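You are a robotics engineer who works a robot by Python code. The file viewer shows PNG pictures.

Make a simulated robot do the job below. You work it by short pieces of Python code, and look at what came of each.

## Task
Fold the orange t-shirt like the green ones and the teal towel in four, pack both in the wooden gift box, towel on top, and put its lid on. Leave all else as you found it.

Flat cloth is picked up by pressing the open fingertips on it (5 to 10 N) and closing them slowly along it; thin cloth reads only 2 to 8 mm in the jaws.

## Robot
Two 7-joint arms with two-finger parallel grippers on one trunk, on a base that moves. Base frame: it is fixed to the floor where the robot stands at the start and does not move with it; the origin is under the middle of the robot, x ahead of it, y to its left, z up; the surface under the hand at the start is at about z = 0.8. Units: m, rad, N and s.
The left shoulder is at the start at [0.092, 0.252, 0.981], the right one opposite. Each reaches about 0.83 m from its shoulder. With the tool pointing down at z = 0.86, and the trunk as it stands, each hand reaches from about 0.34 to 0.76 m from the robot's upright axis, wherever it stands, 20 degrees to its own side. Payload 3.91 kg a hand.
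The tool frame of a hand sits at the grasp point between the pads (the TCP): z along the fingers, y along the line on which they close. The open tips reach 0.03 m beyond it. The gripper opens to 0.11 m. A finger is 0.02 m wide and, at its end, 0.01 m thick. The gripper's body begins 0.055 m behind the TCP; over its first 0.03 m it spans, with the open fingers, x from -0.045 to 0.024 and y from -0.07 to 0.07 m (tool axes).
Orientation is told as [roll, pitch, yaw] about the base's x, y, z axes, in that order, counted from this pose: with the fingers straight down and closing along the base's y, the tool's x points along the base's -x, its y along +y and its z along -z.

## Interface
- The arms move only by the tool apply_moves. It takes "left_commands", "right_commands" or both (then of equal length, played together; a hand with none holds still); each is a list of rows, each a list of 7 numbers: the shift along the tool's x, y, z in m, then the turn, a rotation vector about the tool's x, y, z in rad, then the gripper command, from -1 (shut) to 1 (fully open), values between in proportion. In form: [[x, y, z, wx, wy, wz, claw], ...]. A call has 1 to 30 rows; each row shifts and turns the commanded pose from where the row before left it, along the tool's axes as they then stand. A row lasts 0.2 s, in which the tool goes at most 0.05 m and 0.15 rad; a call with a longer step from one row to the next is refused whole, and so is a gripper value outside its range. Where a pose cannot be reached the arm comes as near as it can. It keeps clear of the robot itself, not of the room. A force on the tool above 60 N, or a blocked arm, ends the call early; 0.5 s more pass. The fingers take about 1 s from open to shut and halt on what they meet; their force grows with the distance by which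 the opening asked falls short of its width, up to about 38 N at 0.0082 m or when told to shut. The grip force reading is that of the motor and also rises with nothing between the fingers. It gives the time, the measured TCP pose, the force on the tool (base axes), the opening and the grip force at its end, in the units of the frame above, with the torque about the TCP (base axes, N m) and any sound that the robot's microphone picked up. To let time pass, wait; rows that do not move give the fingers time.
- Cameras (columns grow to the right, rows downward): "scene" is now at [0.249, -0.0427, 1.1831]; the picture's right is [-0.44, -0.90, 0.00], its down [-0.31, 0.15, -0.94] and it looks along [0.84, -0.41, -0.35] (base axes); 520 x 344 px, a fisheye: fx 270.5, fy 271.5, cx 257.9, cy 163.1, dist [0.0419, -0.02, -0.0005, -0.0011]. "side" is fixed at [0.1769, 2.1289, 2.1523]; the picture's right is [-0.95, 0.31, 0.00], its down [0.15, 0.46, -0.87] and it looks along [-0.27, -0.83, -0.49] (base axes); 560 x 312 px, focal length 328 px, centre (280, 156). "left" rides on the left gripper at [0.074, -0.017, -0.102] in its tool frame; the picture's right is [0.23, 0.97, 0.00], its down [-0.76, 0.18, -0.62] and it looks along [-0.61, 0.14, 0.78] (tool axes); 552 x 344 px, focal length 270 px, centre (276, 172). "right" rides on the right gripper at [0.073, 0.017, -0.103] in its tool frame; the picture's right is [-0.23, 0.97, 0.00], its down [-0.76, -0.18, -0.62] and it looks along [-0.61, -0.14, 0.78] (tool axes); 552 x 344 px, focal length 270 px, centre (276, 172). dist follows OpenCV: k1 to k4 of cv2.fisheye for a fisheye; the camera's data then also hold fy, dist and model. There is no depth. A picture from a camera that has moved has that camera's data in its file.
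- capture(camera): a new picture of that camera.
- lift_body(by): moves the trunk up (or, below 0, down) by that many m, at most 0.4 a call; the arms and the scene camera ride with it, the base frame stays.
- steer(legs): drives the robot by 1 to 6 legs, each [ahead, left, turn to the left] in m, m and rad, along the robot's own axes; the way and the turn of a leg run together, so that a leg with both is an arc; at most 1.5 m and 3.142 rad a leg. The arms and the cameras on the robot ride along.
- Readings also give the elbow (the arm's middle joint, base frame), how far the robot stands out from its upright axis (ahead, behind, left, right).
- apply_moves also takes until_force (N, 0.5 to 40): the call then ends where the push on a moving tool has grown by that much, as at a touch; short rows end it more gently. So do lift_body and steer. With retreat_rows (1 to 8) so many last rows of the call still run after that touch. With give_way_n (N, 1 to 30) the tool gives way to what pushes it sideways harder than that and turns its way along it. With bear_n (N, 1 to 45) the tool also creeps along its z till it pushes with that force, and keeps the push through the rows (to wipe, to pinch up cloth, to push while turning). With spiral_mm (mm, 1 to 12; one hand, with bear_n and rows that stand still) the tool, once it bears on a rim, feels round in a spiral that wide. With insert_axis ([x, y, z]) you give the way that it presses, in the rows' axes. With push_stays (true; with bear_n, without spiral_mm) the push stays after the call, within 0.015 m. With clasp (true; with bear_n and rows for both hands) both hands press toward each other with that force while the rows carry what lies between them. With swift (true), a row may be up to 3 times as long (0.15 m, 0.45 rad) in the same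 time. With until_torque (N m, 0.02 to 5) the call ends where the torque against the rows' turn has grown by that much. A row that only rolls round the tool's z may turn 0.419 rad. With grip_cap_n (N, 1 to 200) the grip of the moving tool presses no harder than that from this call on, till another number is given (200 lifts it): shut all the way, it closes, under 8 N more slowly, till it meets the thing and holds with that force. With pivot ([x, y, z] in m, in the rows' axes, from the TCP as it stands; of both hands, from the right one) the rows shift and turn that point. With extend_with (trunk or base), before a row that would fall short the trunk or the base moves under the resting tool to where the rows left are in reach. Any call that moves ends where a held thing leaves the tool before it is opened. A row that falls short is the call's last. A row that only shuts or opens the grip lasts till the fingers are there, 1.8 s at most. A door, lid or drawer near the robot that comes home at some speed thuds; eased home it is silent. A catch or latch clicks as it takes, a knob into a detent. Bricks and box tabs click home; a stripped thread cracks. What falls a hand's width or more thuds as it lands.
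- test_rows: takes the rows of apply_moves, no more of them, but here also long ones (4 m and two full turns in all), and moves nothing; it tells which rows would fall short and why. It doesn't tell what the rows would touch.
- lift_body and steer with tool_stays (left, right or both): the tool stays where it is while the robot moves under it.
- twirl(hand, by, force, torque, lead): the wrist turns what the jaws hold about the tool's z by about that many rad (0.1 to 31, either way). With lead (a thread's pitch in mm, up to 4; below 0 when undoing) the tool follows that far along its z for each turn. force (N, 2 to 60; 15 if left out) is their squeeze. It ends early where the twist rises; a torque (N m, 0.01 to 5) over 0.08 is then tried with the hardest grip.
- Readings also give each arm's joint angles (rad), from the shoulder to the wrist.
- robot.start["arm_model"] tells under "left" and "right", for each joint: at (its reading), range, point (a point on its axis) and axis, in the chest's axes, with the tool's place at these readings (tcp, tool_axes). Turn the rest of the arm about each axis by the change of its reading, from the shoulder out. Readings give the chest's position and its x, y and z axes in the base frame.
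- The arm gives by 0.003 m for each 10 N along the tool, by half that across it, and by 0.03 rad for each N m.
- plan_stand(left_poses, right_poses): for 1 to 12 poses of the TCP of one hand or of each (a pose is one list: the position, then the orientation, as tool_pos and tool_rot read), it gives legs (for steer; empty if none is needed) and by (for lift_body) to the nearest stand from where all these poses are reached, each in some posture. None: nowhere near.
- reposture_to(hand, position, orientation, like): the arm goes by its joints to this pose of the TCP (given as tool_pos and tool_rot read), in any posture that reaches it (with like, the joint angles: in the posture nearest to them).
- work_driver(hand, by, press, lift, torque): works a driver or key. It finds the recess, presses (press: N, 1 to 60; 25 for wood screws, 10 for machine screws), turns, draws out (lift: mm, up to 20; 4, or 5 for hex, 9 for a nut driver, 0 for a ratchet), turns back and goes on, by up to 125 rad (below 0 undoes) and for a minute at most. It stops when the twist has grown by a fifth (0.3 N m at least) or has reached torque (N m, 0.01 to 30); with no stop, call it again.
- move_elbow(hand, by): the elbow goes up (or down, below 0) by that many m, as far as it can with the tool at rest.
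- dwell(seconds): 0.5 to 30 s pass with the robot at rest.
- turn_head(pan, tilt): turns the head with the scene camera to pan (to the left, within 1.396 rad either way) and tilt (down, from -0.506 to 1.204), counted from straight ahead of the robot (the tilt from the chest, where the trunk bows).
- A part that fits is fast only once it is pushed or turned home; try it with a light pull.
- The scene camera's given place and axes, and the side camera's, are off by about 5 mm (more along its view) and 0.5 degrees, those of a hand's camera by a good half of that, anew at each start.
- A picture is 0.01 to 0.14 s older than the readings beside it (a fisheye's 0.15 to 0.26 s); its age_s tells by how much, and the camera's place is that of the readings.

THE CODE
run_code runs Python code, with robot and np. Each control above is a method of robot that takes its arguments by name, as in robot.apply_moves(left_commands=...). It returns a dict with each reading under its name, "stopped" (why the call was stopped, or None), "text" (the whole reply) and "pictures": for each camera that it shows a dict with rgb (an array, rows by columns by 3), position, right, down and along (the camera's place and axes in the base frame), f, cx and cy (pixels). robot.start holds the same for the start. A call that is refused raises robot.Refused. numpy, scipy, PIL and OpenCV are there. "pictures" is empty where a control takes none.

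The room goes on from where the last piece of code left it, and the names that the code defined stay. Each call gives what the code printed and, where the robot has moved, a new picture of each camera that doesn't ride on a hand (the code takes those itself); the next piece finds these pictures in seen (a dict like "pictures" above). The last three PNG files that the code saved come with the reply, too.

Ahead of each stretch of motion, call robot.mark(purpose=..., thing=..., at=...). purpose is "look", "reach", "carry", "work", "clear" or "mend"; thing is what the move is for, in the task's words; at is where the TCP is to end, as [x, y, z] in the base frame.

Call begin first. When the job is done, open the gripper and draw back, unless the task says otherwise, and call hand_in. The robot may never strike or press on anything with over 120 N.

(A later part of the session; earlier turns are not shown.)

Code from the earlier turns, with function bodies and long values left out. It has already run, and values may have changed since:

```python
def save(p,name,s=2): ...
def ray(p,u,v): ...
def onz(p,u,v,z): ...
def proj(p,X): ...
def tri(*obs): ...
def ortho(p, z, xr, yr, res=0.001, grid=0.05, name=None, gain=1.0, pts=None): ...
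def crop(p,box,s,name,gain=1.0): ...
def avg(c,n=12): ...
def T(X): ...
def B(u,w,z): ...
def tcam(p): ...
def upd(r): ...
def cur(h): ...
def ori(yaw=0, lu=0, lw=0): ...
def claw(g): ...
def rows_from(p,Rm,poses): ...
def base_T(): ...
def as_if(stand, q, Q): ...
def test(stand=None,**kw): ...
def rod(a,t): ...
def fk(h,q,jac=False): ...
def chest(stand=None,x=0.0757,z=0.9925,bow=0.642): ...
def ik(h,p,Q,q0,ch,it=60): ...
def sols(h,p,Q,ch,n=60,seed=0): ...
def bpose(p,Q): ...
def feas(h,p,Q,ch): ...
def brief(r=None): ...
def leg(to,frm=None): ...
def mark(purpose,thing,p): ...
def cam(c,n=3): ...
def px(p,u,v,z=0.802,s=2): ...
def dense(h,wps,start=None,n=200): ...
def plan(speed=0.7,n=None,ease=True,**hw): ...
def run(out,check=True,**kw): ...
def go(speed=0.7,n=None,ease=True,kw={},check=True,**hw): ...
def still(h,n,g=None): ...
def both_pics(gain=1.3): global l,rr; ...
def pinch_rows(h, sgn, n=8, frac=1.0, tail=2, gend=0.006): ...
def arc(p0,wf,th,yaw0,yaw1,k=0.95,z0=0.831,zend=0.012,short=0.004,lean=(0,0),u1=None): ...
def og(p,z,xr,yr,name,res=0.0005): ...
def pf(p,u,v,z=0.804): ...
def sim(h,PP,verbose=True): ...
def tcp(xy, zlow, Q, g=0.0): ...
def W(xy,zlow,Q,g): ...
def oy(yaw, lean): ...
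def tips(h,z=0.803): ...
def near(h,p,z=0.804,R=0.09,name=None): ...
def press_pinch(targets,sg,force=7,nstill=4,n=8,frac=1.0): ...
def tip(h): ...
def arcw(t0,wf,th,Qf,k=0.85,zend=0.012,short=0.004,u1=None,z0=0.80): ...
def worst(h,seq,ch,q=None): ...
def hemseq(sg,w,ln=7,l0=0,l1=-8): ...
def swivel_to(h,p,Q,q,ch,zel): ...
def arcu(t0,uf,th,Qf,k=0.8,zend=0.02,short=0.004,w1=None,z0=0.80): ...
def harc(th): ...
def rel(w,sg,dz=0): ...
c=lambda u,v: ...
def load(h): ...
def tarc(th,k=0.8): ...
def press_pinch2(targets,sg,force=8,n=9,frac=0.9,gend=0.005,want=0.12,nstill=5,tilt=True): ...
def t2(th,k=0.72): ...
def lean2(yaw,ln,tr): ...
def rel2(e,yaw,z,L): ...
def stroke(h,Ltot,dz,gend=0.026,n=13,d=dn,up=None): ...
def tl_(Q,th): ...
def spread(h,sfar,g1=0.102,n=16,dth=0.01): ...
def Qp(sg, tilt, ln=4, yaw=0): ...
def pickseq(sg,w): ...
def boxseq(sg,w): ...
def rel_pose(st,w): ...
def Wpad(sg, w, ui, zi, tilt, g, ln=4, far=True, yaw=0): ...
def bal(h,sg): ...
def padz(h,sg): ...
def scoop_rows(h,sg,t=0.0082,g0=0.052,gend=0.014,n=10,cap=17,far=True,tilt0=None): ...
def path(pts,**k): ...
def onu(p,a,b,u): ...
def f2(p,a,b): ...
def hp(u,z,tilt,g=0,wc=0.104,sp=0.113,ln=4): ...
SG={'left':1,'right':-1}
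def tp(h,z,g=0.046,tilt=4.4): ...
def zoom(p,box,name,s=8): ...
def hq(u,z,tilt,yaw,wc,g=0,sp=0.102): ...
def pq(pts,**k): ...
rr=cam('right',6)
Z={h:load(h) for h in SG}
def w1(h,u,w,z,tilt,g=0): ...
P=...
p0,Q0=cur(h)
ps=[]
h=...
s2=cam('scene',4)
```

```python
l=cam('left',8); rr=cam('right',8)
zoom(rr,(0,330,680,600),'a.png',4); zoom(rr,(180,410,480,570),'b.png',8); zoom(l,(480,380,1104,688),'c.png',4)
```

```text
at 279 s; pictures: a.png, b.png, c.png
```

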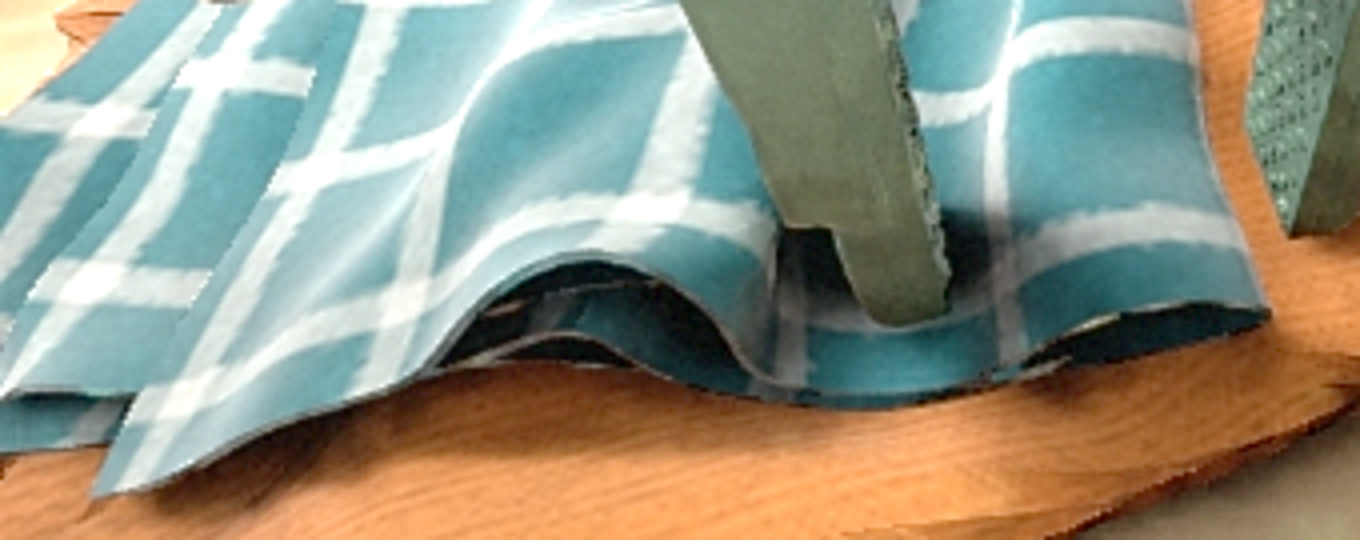

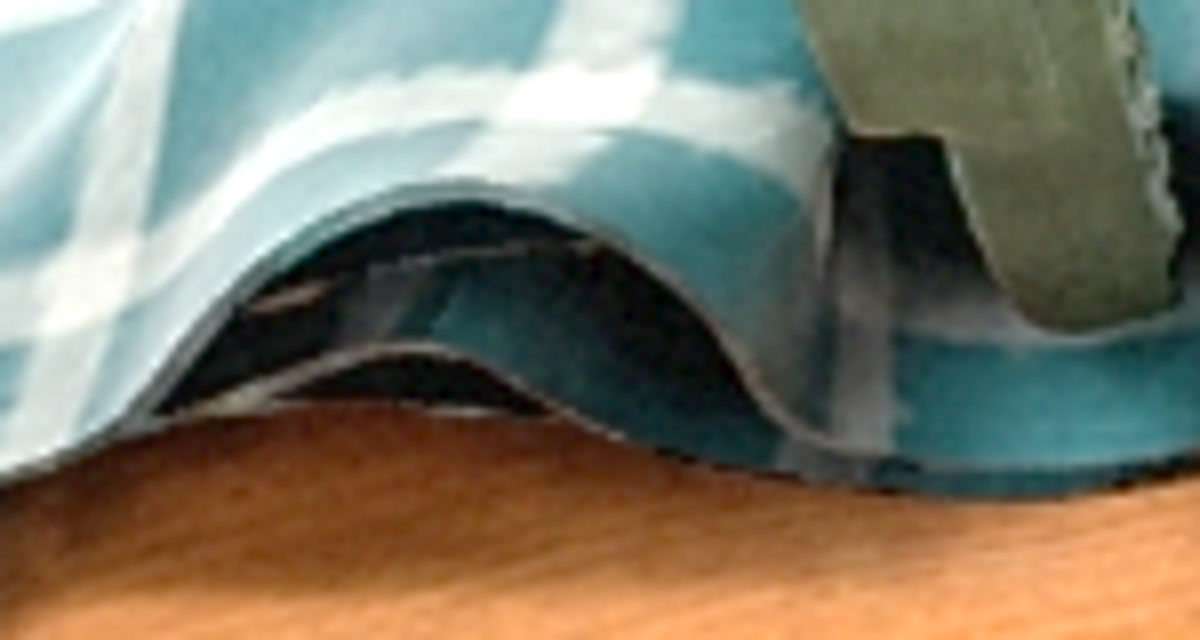

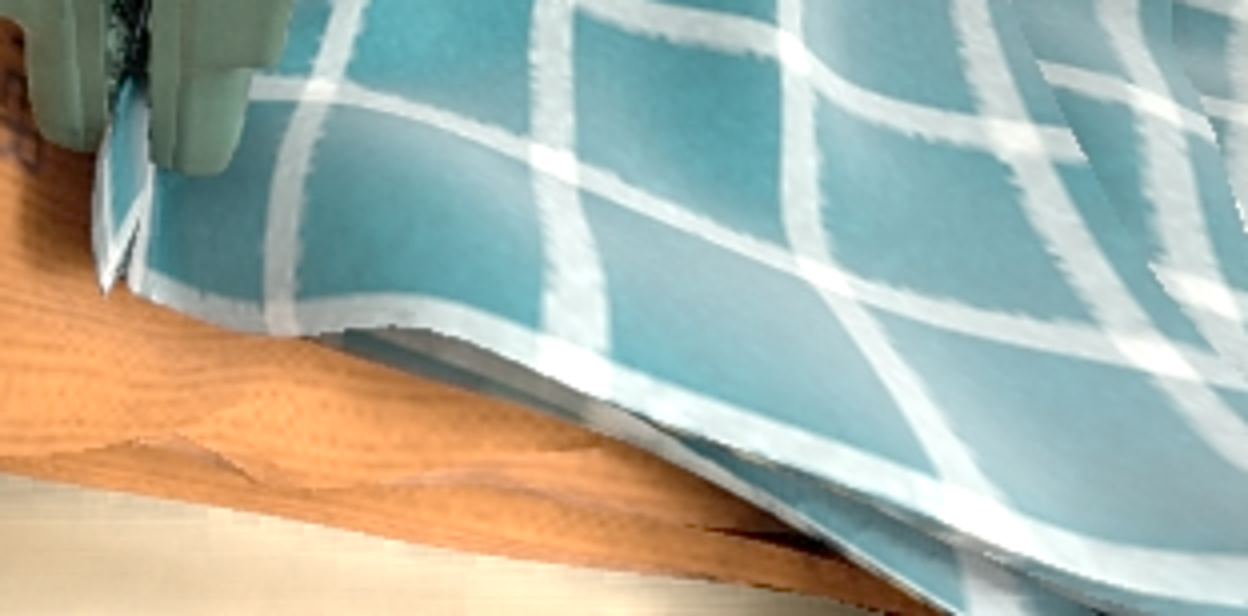

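```python
h='left'; p0,Q0=cur(h)
ps=[(p0+[0,0,0.0005],Q0,0.004)]
for g in np.linspace(0.004,0.032,8)[1:]:
    ps.append((p0+[-(g-0.004)/2,0,-0.001-0.003*(g-0.004)/0.028],Q0,g))
ps.append(ps[-1])
mark('work','teal towel',ps[-1][0])
r=run({h+'_commands':rows_from(p0,Q0,ps)})
for h in SG: print(h,load(h)[0]-Z[h][0],tip(h))
both_pics(); s2=cam('scene',4); og(s2,0.833,(0.52,0.84),(-0.04,0.24),'c.png',0.00035)
```

```text
left [0.753 0.15  0.854] z [ 0.002 -0.068 -0.998] y [ 1.    -0.     0.002] gap 0.0316 F [ 1.426 -0.465  1.3  ] elb [0.563 0.401 1.087] q [ 1.834  0.229 -1.599  1.216  1.463 -1.386 -0.579]
right [0.751 0.049 0.853] z [-0.004  0.073 -0.997] y [-1.    -0.     0.004] gap 0.0435 F [0.189 0.064 1.2  ] elb [ 0.562 -0.204  1.09 ] q [ 1.843  0.258 -1.618  1.243  1.482 -1.37  -0.579]
base [0.177 0.103 0.   ] t 282.0
   left joints allow a turn about the tool's z of [2.269, -2.618]
left [-0.383  1.624 -1.111] [0.753 0.148 0.824]
right [ 0.03  -0.227 -1.317] [0.751 0.051 0.823]
at 283 s; pictures: scene, side, left.png, right.png, c.png
```

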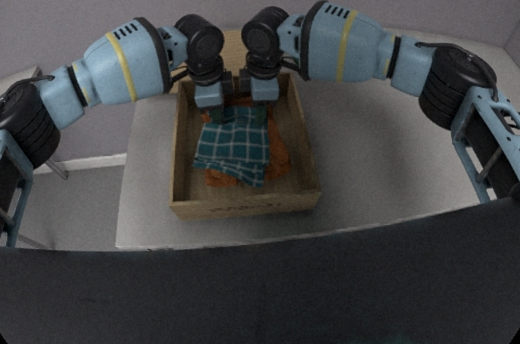

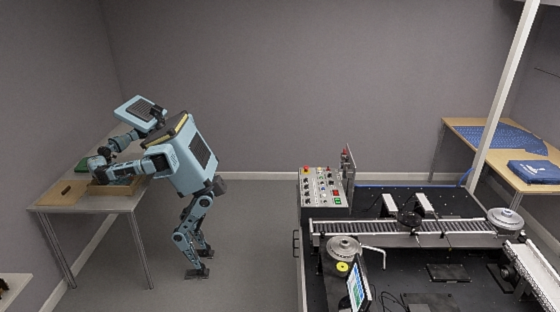

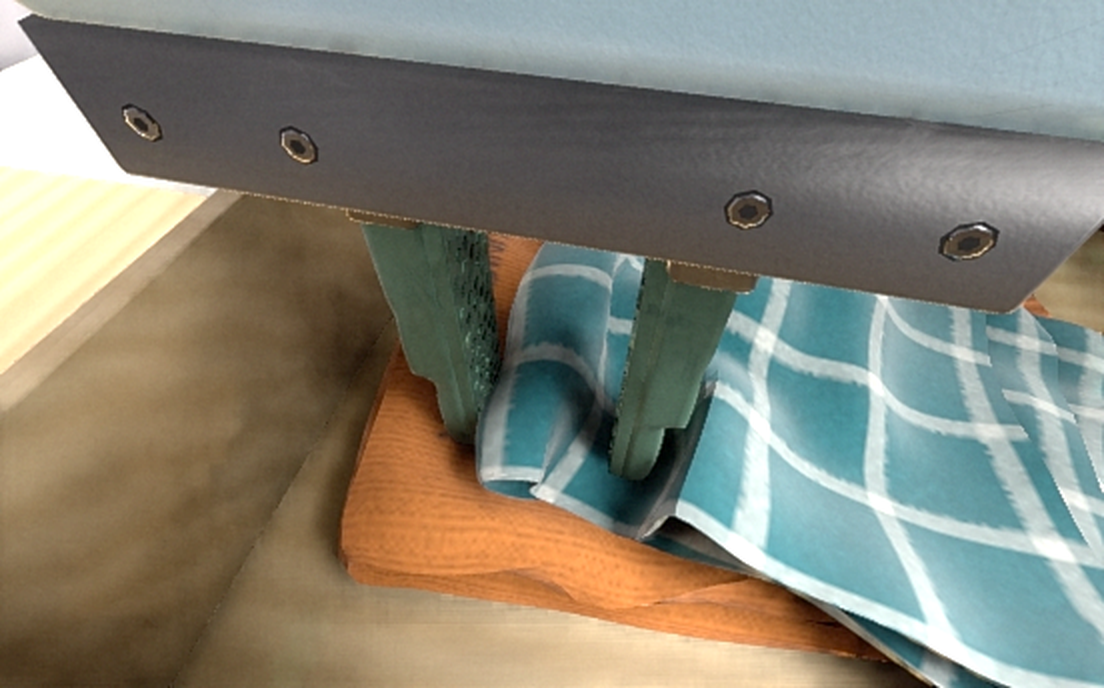

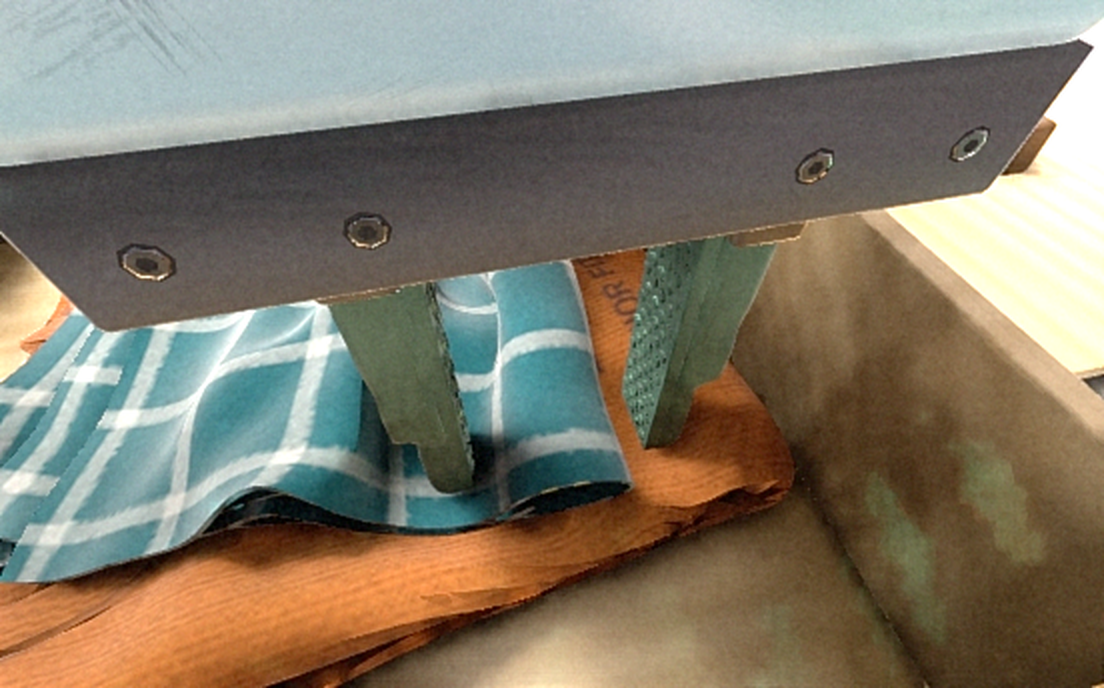

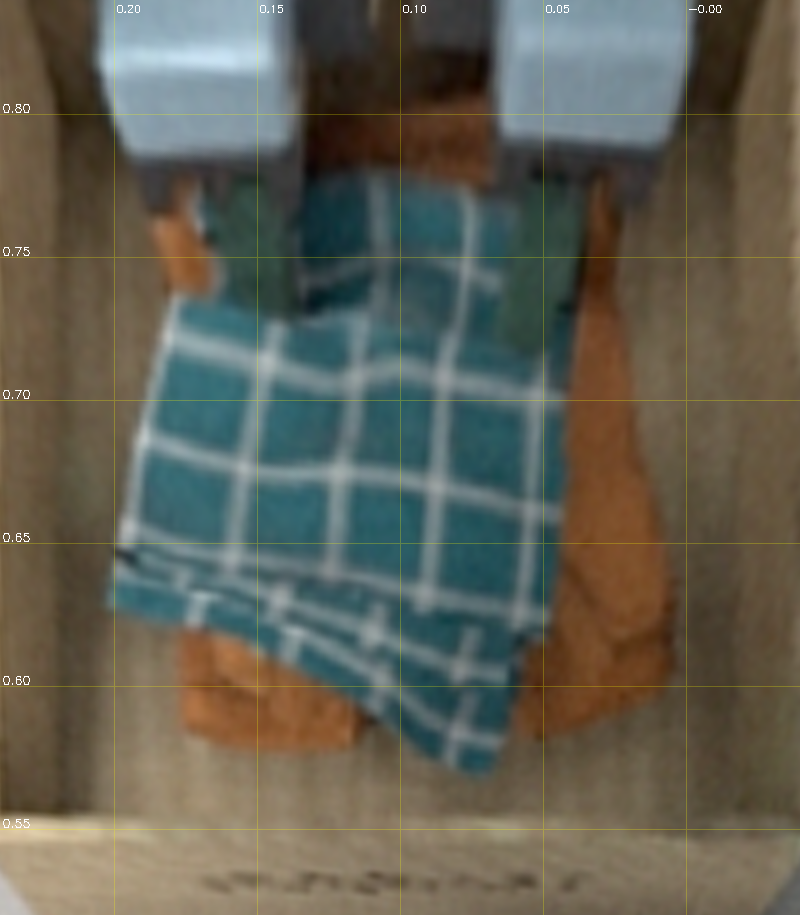

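```python
P=dict(left=[w1('left',0.754,0.148,0.86,0,0.032),w1('left',0.735,0.152,0.895,0,0.03),w1('left',0.70,0.158,0.905,0,0.03)],
       right=[w1('right',0.751,0.051,0.857,0,0.044),w1('right',0.732,0.052,0.892,0,0.036),w1('right',0.697,0.054,0.902,0,0.03)])
mark('clear','teal towel',P['left'][-1][0])
r=go(speed=0.5,**P)
both_pics(); s2=cam('scene',4); og(s2,0.833,(0.52,0.84),(-0.04,0.24),'c.png',0.00035)
```

```text
left [0.7   0.161 0.935] z [ 0.002 -0.07  -0.998] y [ 1.    -0.     0.002] gap 0.0319 F [-0.028 -0.538 -0.2  ] elb [0.557 0.449 1.126] q [ 1.943  0.372 -1.539  1.564  1.525 -1.508 -0.382]
right [0.696 0.053 0.933] z [ 0.009  0.07  -0.998] y [-1.    -0.001 -0.009] gap 0.0316 F [0.252 0.191 0.   ] elb [ 0.559 -0.238  1.129] q [ 1.957  0.361 -1.567  1.574  1.531 -1.485 -0.36 ]
base [0.177 0.103 0.   ] t 284.4
   left joints allow a turn about the tool's z of [2.618, -3.316]
   right joints allow a turn about the tool's z of [3.316, -2.618]
at 284 s; pictures: scene, side, left.png, right.png, c.png
```

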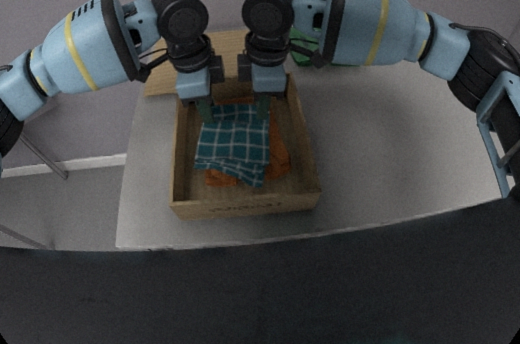

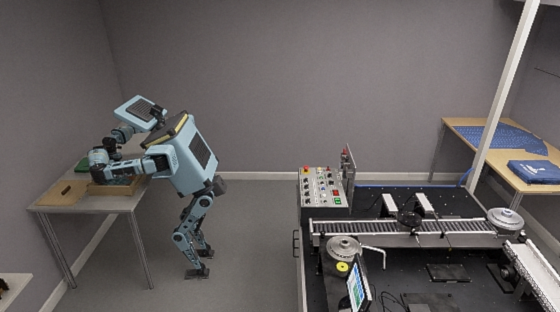

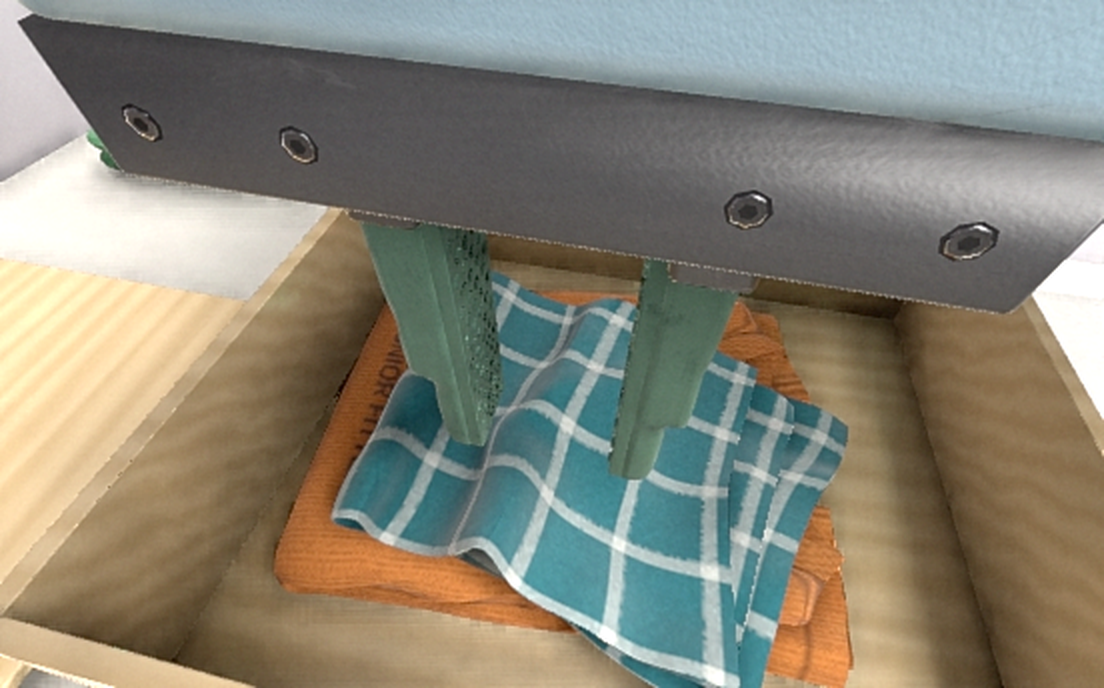

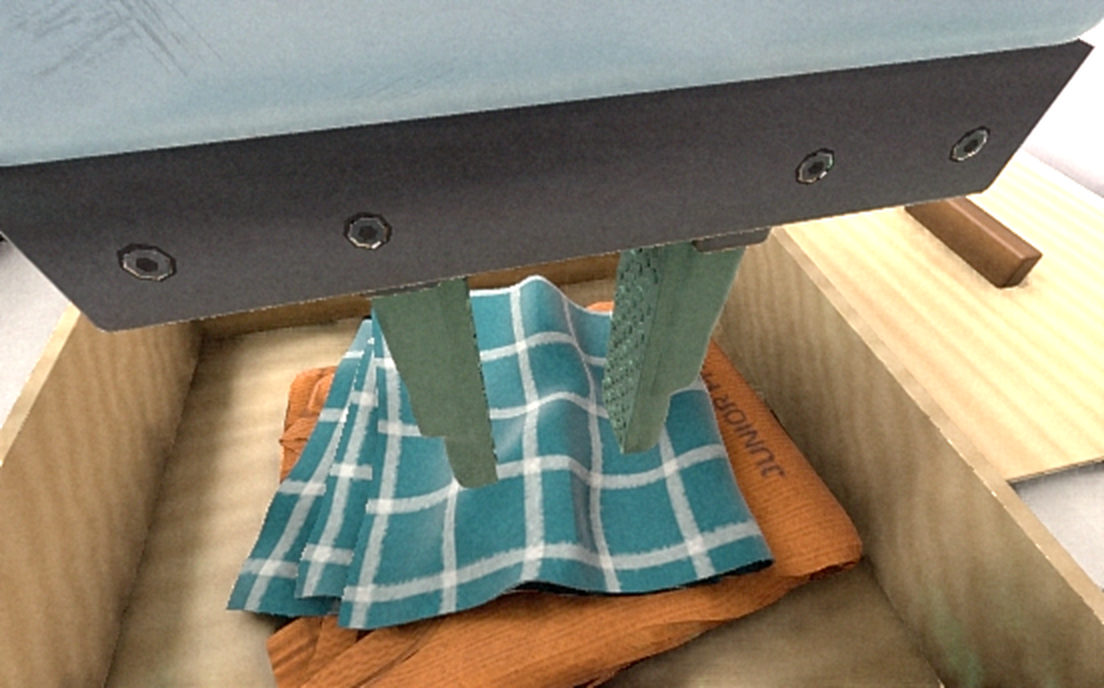

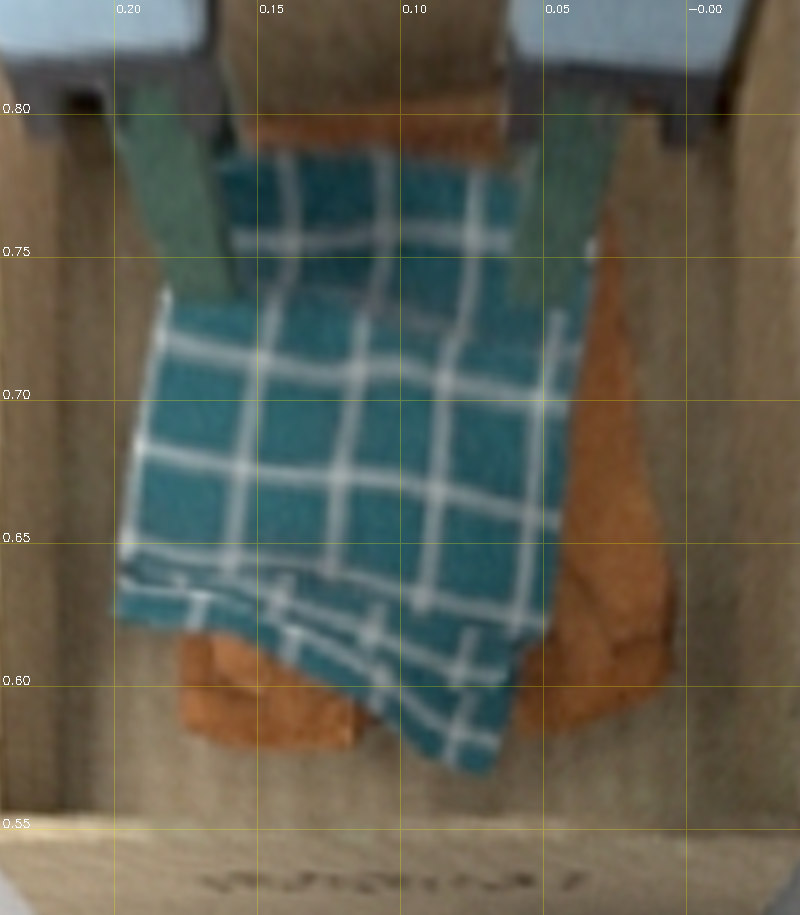

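```python
l3,r3=l,rr
for n,a,b in [('A4',(742,378),(358,592)),('A3',(722,430),(381,506)),('A2',(714,492),(388,427)),('C4',(617,322),(535,553)),('C3',(594,365),(531,465)),('C2',(568,424),(530,405)),('C1',(546,490),(521,345)),('C0',(513,578),(517,293)),('E4',(508,290),(697,546)),('ply1 corner',(756,368),(339,628)),('ply2 corner',(795,403),(297,595)),('ply3 corner',(847,422),(228,607)),('ruck top L',(482,543),(535,278))]:
    print(n,tri(f2(l,*a),f2(rr,*b)))
for n,a,b in [('A0',(718,672),(128,550)),('A1',(713,573),(232,560)),('B0',(611,642),(142,447)),('B1',(619,544),(242,470))]:
    q=np.array([0.84-b[1]*0.00035,0.24-b[0]*0.00035,0.833]); uv=proj(s2,q)
    print(n,tri(f2(l,*a),(s2,*uv)))
print('fold L',pf(l,333,517,0.828),'fold R',pf(rr,773,565,0.828))
```

```text
A4 (array([0.623, 0.054, 0.822]), [0.0013, 0.0013])
A3 (array([0.632, 0.087, 0.82 ]), [0.0016, 0.0016])
A2 (array([0.636, 0.122, 0.825]), [0.0011, 0.0011])
C4 (array([0.689, 0.047, 0.838]), [0.0019, 0.0019])
C3 (array([0.695, 0.08 , 0.841]), [0.0023, 0.0023])
C2 (array([0.701, 0.112, 0.836]), [0.002, 0.002])
C1 (array([0.703, 0.145, 0.839]), [0.0016, 0.0016])
C0 (array([0.707, 0.181, 0.84 ]), [0.0009, 0.0009])
E4 (array([0.748, 0.037, 0.837]), [0.0036, 0.0036])
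ply1 corner (array([0.616, 0.044, 0.82 ]), [0.001, 0.001])
ply2 corner (array([0.598, 0.06 , 0.817]), [0.0003, 0.0003])
ply3 corner (array([0.572, 0.063, 0.814]), [0.0001, 0.0001])
ruck top L (array([0.717, 0.176, 0.852]), [0.0022, 0.0022])
A0 (array([0.64 , 0.194, 0.845]), [0.0009, 0.0009])
A1 (array([0.641, 0.16 , 0.837]), [0.0018, 0.0018])
B0 (array([0.674, 0.191, 0.844]), [0.0032, 0.0032])
B1 (array([0.674, 0.156, 0.833]), [0.0013, 0.0013])
fold L [0.785 0.17  0.828] fold R [0.772 0.026 0.828]
at 284 s; pictures: none, as the robot has not moved
```

```python
Z={h:load(h) for h in SG}
P=dict(left=[w1('left',0.675,0.164,0.87,0,0.012),w1('left',0.668,0.165,0.845,0,0.005),w1('left',0.668,0.165,0.8255,0,0.005)],
       right=[w1('right',0.665,0.063,0.865,0,0.012),w1('right',0.655,0.066,0.838,0,0.005),w1('right',0.655,0.066,0.8175,0,0.005)])
mark('reach','teal towel',P['right'][-1][0])
r=go(speed=0.35,**P)
for h in SG: print(h,load(h)[0]-Z[h][0],tip(h))
both_pics(); s2=cam('scene',4); og(s2,0.828,(0.52,0.84),(-0.04,0.24),'c.png',0.00035)
```

```text
left [0.668 0.167 0.856] z [-0.005 -0.075 -0.997] y [ 1.     0.001 -0.005] gap 0.0049 F [ 0.099 -0.6    0.7  ] elb [0.548 0.462 1.087] q [ 1.827  0.414 -1.628  1.66   1.412 -1.384 -0.311]
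right [0.655 0.064 0.849] z [ 0.002  0.068 -0.998] y [-1.    -0.001 -0.002] gap 0.0051 F [0.125 0.254 3.5  ] elb [ 0.554 -0.237  1.086] q [ 1.833  0.358 -1.663  1.667  1.396 -1.367 -0.244]
base [0.177 0.103 0.   ] t 286.6
   left joints allow a turn about the tool's z of [2.618, -2.443]
   right joints allow a turn about the tool's z of [3.316, -2.618]
left [-0.129  0.123 -0.891] [0.668 0.165 0.826]
right [-0.3   0.12 -3.49] [0.655 0.066 0.819]
at 287 s; pictures: scene, side, left.png, right.png, c.png
```

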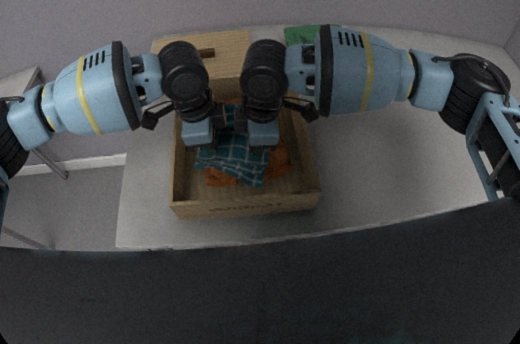

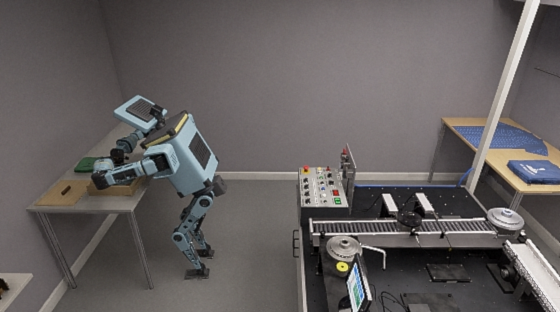

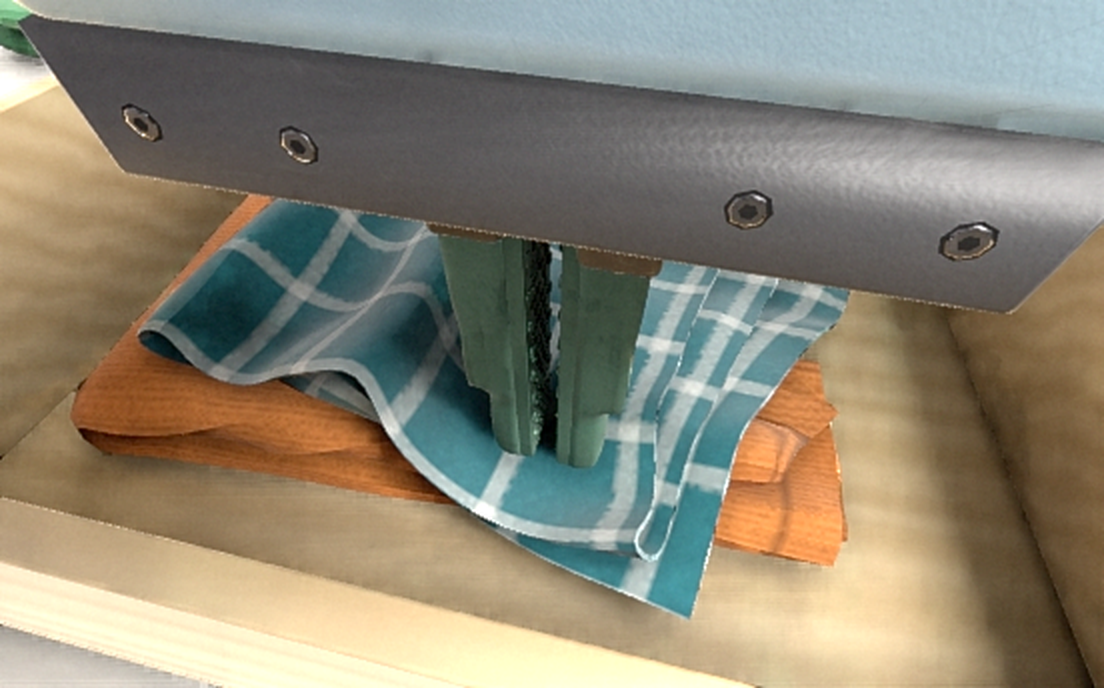

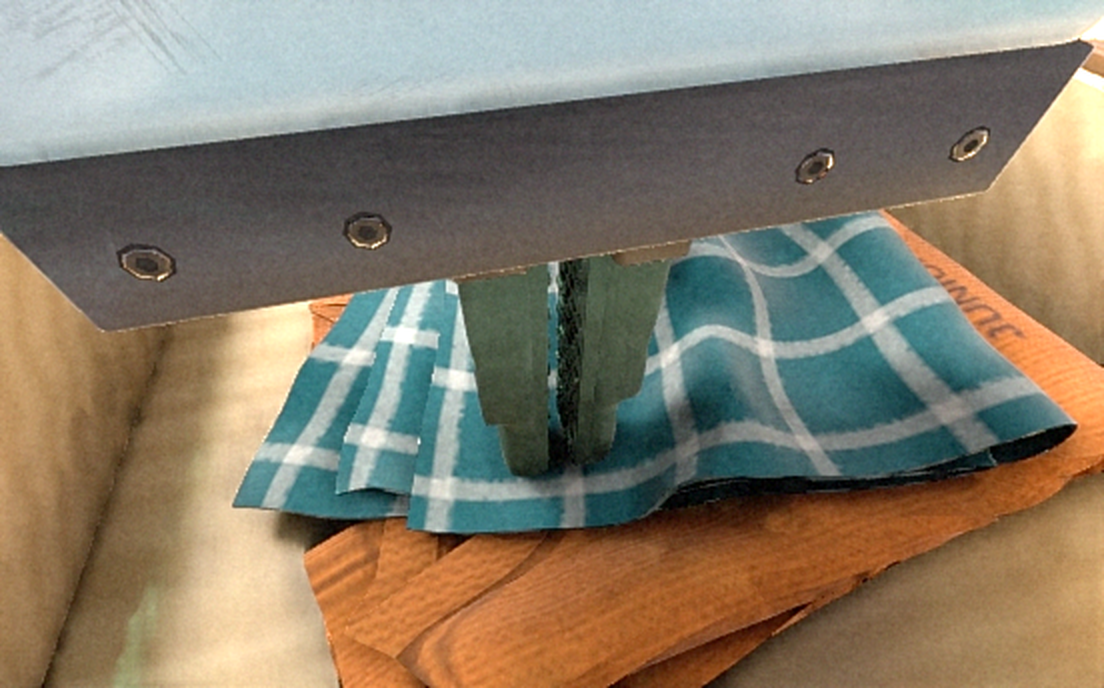

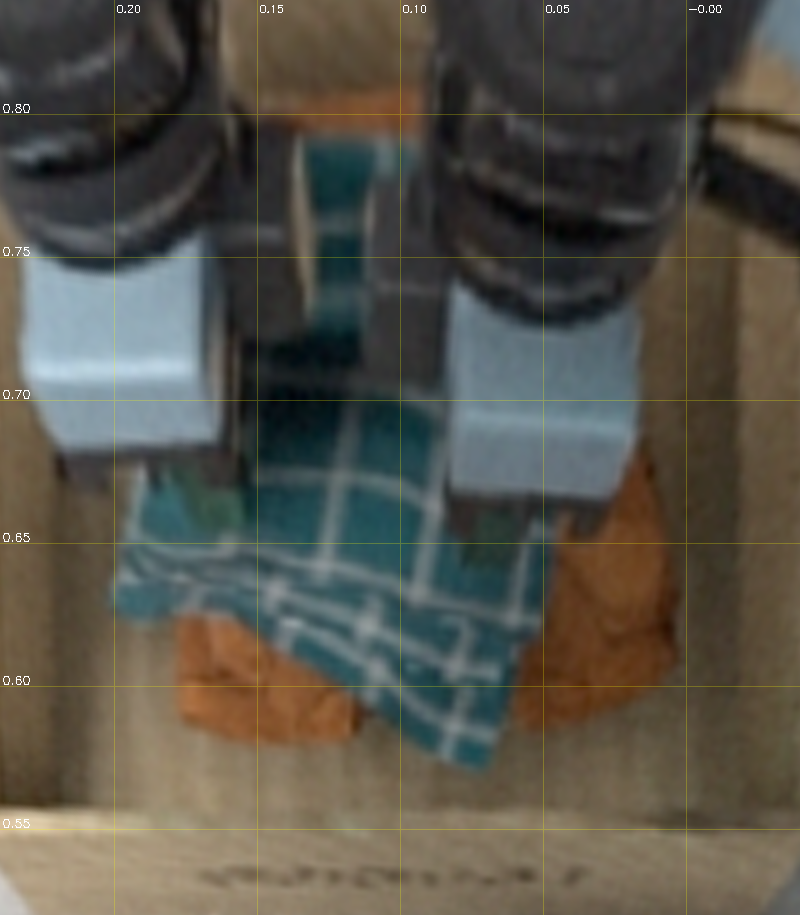

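```python
pl,Ql=cur('left'); pr,Qr=cur('right')
psL=[(pl,Ql,0.005)]+[(pl+np.array([-0.016,-0.001,-0.0005])*k,Ql,0.005) for k in np.linspace(0,1,7)[1:]]
psR=[(pr+[0,0,0.0019],Qr,0.005)]+[(pr+[0,0,0.0019]+np.array([-0.021,0.002,-0.0005])*k,Qr,0.005) for k in np.linspace(0,1,7)[1:]]
mark('work','teal towel',psR[-1][0])
r=run({'left_commands':rows_from(pl,Ql,psL),'right_commands':rows_from(pr,Qr,psR)})
for h in SG: print(h,load(h)[0]-Z[h][0],tip(h))
both_pics(); s2=cam('scene',4); og(s2,0.828,(0.52,0.84),(-0.04,0.24),'c.png',0.00035)
```

```text
left [0.651 0.166 0.856] z [-0.005 -0.075 -0.997] y [ 1.     0.001 -0.005] gap 0.0049 F [ 0.32 -0.63  0.2 ] elb [0.547 0.467 1.085] q [ 1.822  0.429 -1.63   1.728  1.395 -1.389 -0.258]
right [0.634 0.066 0.85 ] z [ 0.002  0.068 -0.998] y [-1.    -0.001 -0.002] gap 0.0051 F [0.473 0.161 0.9  ] elb [ 0.552 -0.242  1.085] q [ 1.827  0.372 -1.665  1.745  1.375 -1.375 -0.178]
base [0.177 0.103 0.   ] t 288.3
   left joints allow a turn about the tool's z of [2.618, -2.443]
   right joints allow a turn about the tool's z of [3.491, -2.793]
left [-0.122  0.347 -0.391] [0.651 0.163 0.826]
right [-0.031 -0.223 -0.902] [0.634 0.068 0.82 ]
at 288 s; pictures: scene, side, left.png, right.png, c.png
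```

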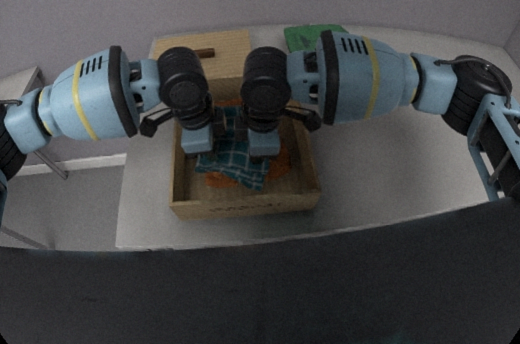

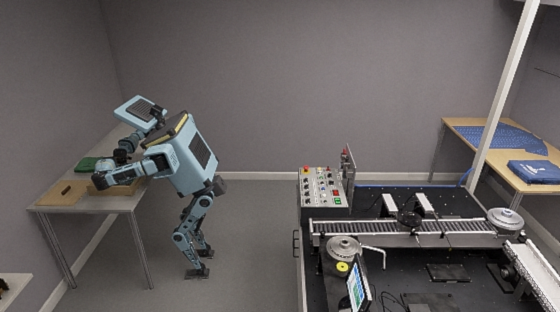

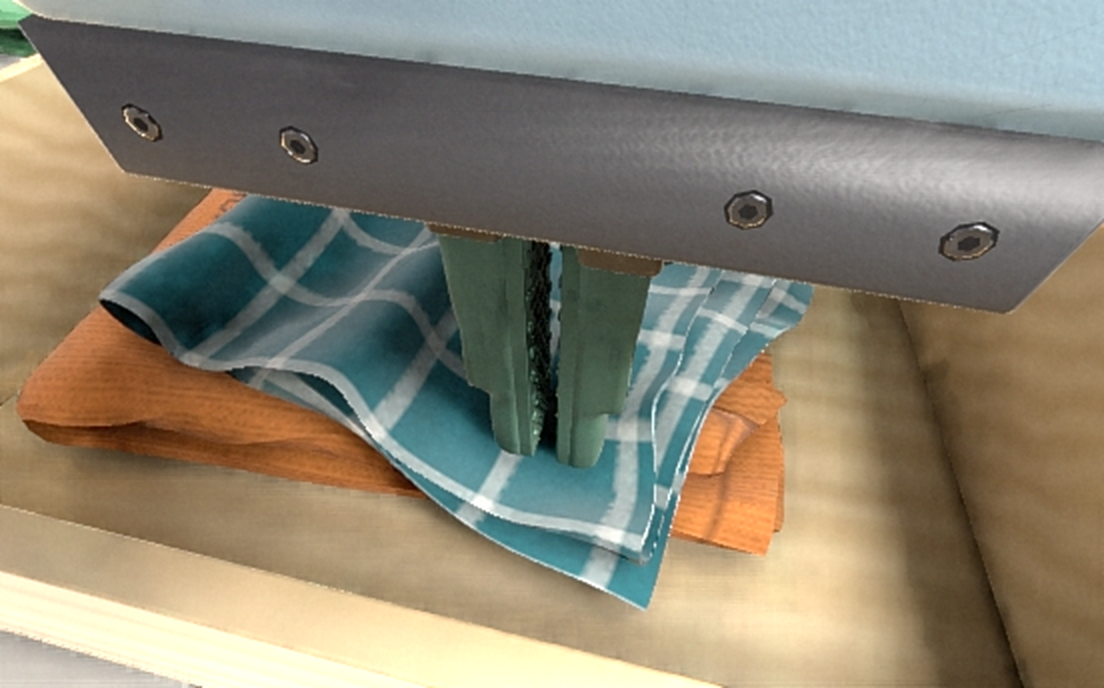

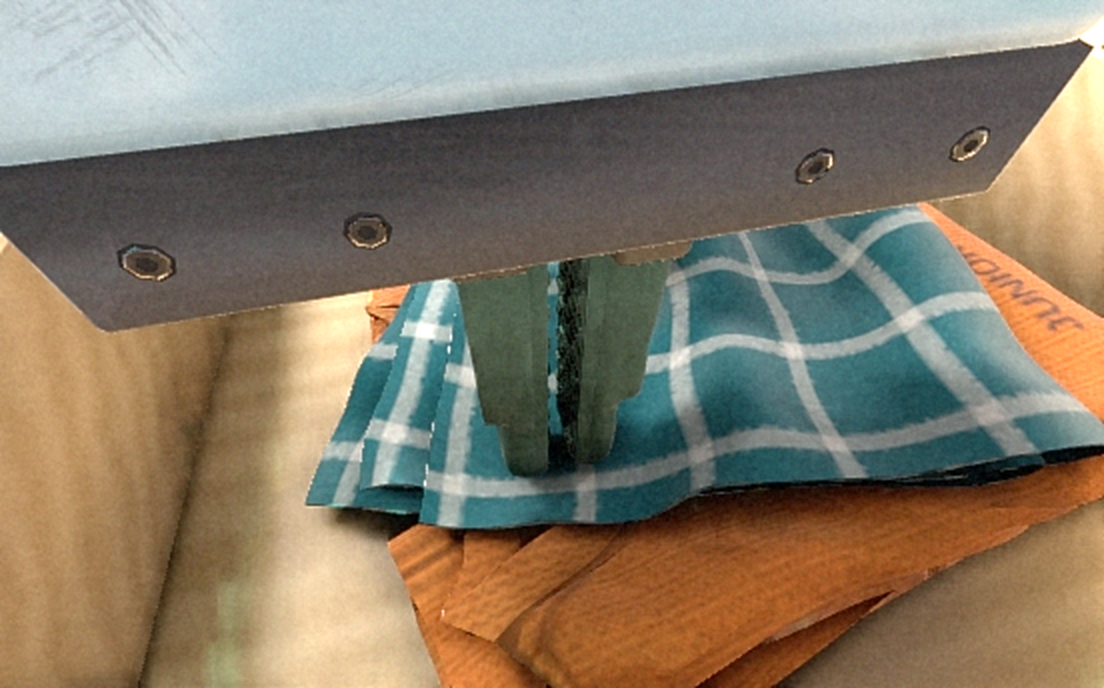

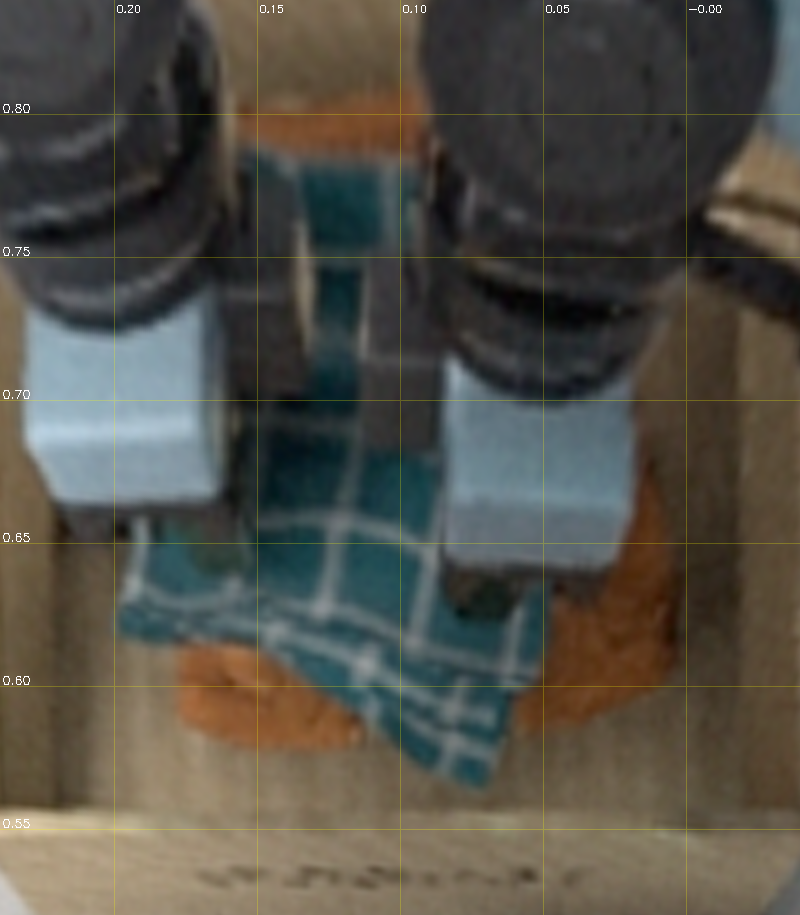

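```python
pl,Ql=cur('left'); pr,Qr=cur('right')
psL=[(pl+np.array([-0.009,-0.001,-0.001])*k,Ql,0.005) for k in np.linspace(0,1,5)[1:]]
psR=[(pr+np.array([-0.015,0.002,-0.0008])*k,Qr,0.005) for k in np.linspace(0,1,5)[1:]]
mark('work','teal towel',psR[-1][0])
r=run({'left_commands':rows_from(pl,Ql,psL),'right_commands':rows_from(pr,Qr,psR)})
for h in SG: print(h,load(h)[0]-Z[h][0],tip(h))
both_pics(); s2=cam('scene',4); og(s2,0.828,(0.52,0.84),(-0.04,0.24),'c.png',0.00035)
```

```text
left [0.643 0.165 0.855] z [-0.005 -0.075 -0.997] y [ 1.     0.001 -0.005] gap 0.0049 F [ 0.983 -0.405  0.9  ] elb [0.545 0.47  1.084] q [ 1.817  0.436 -1.634  1.758  1.384 -1.389 -0.234]
right [0.619 0.067 0.849] z [-0.     0.068 -0.998] y [-1.    -0.001  0.   ] gap 0.0051 F [0.473 0.161 0.3  ] elb [ 0.551 -0.244  1.083] q [ 1.82   0.379 -1.669  1.801  1.36  -1.381 -0.129]
base [0.177 0.103 0.   ] t 289.6
   left joints allow a turn about the tool's z of [2.793, -2.269]
   right joints allow a turn about the tool's z of [2.793, -2.793]
left [ 0.049  1.006 -1.109] [0.643 0.163 0.825]
right [ 0.01  -0.222 -0.304] [0.619 0.069 0.819]
at 290 s; pictures: scene, side, left.png, right.png, c.png
```

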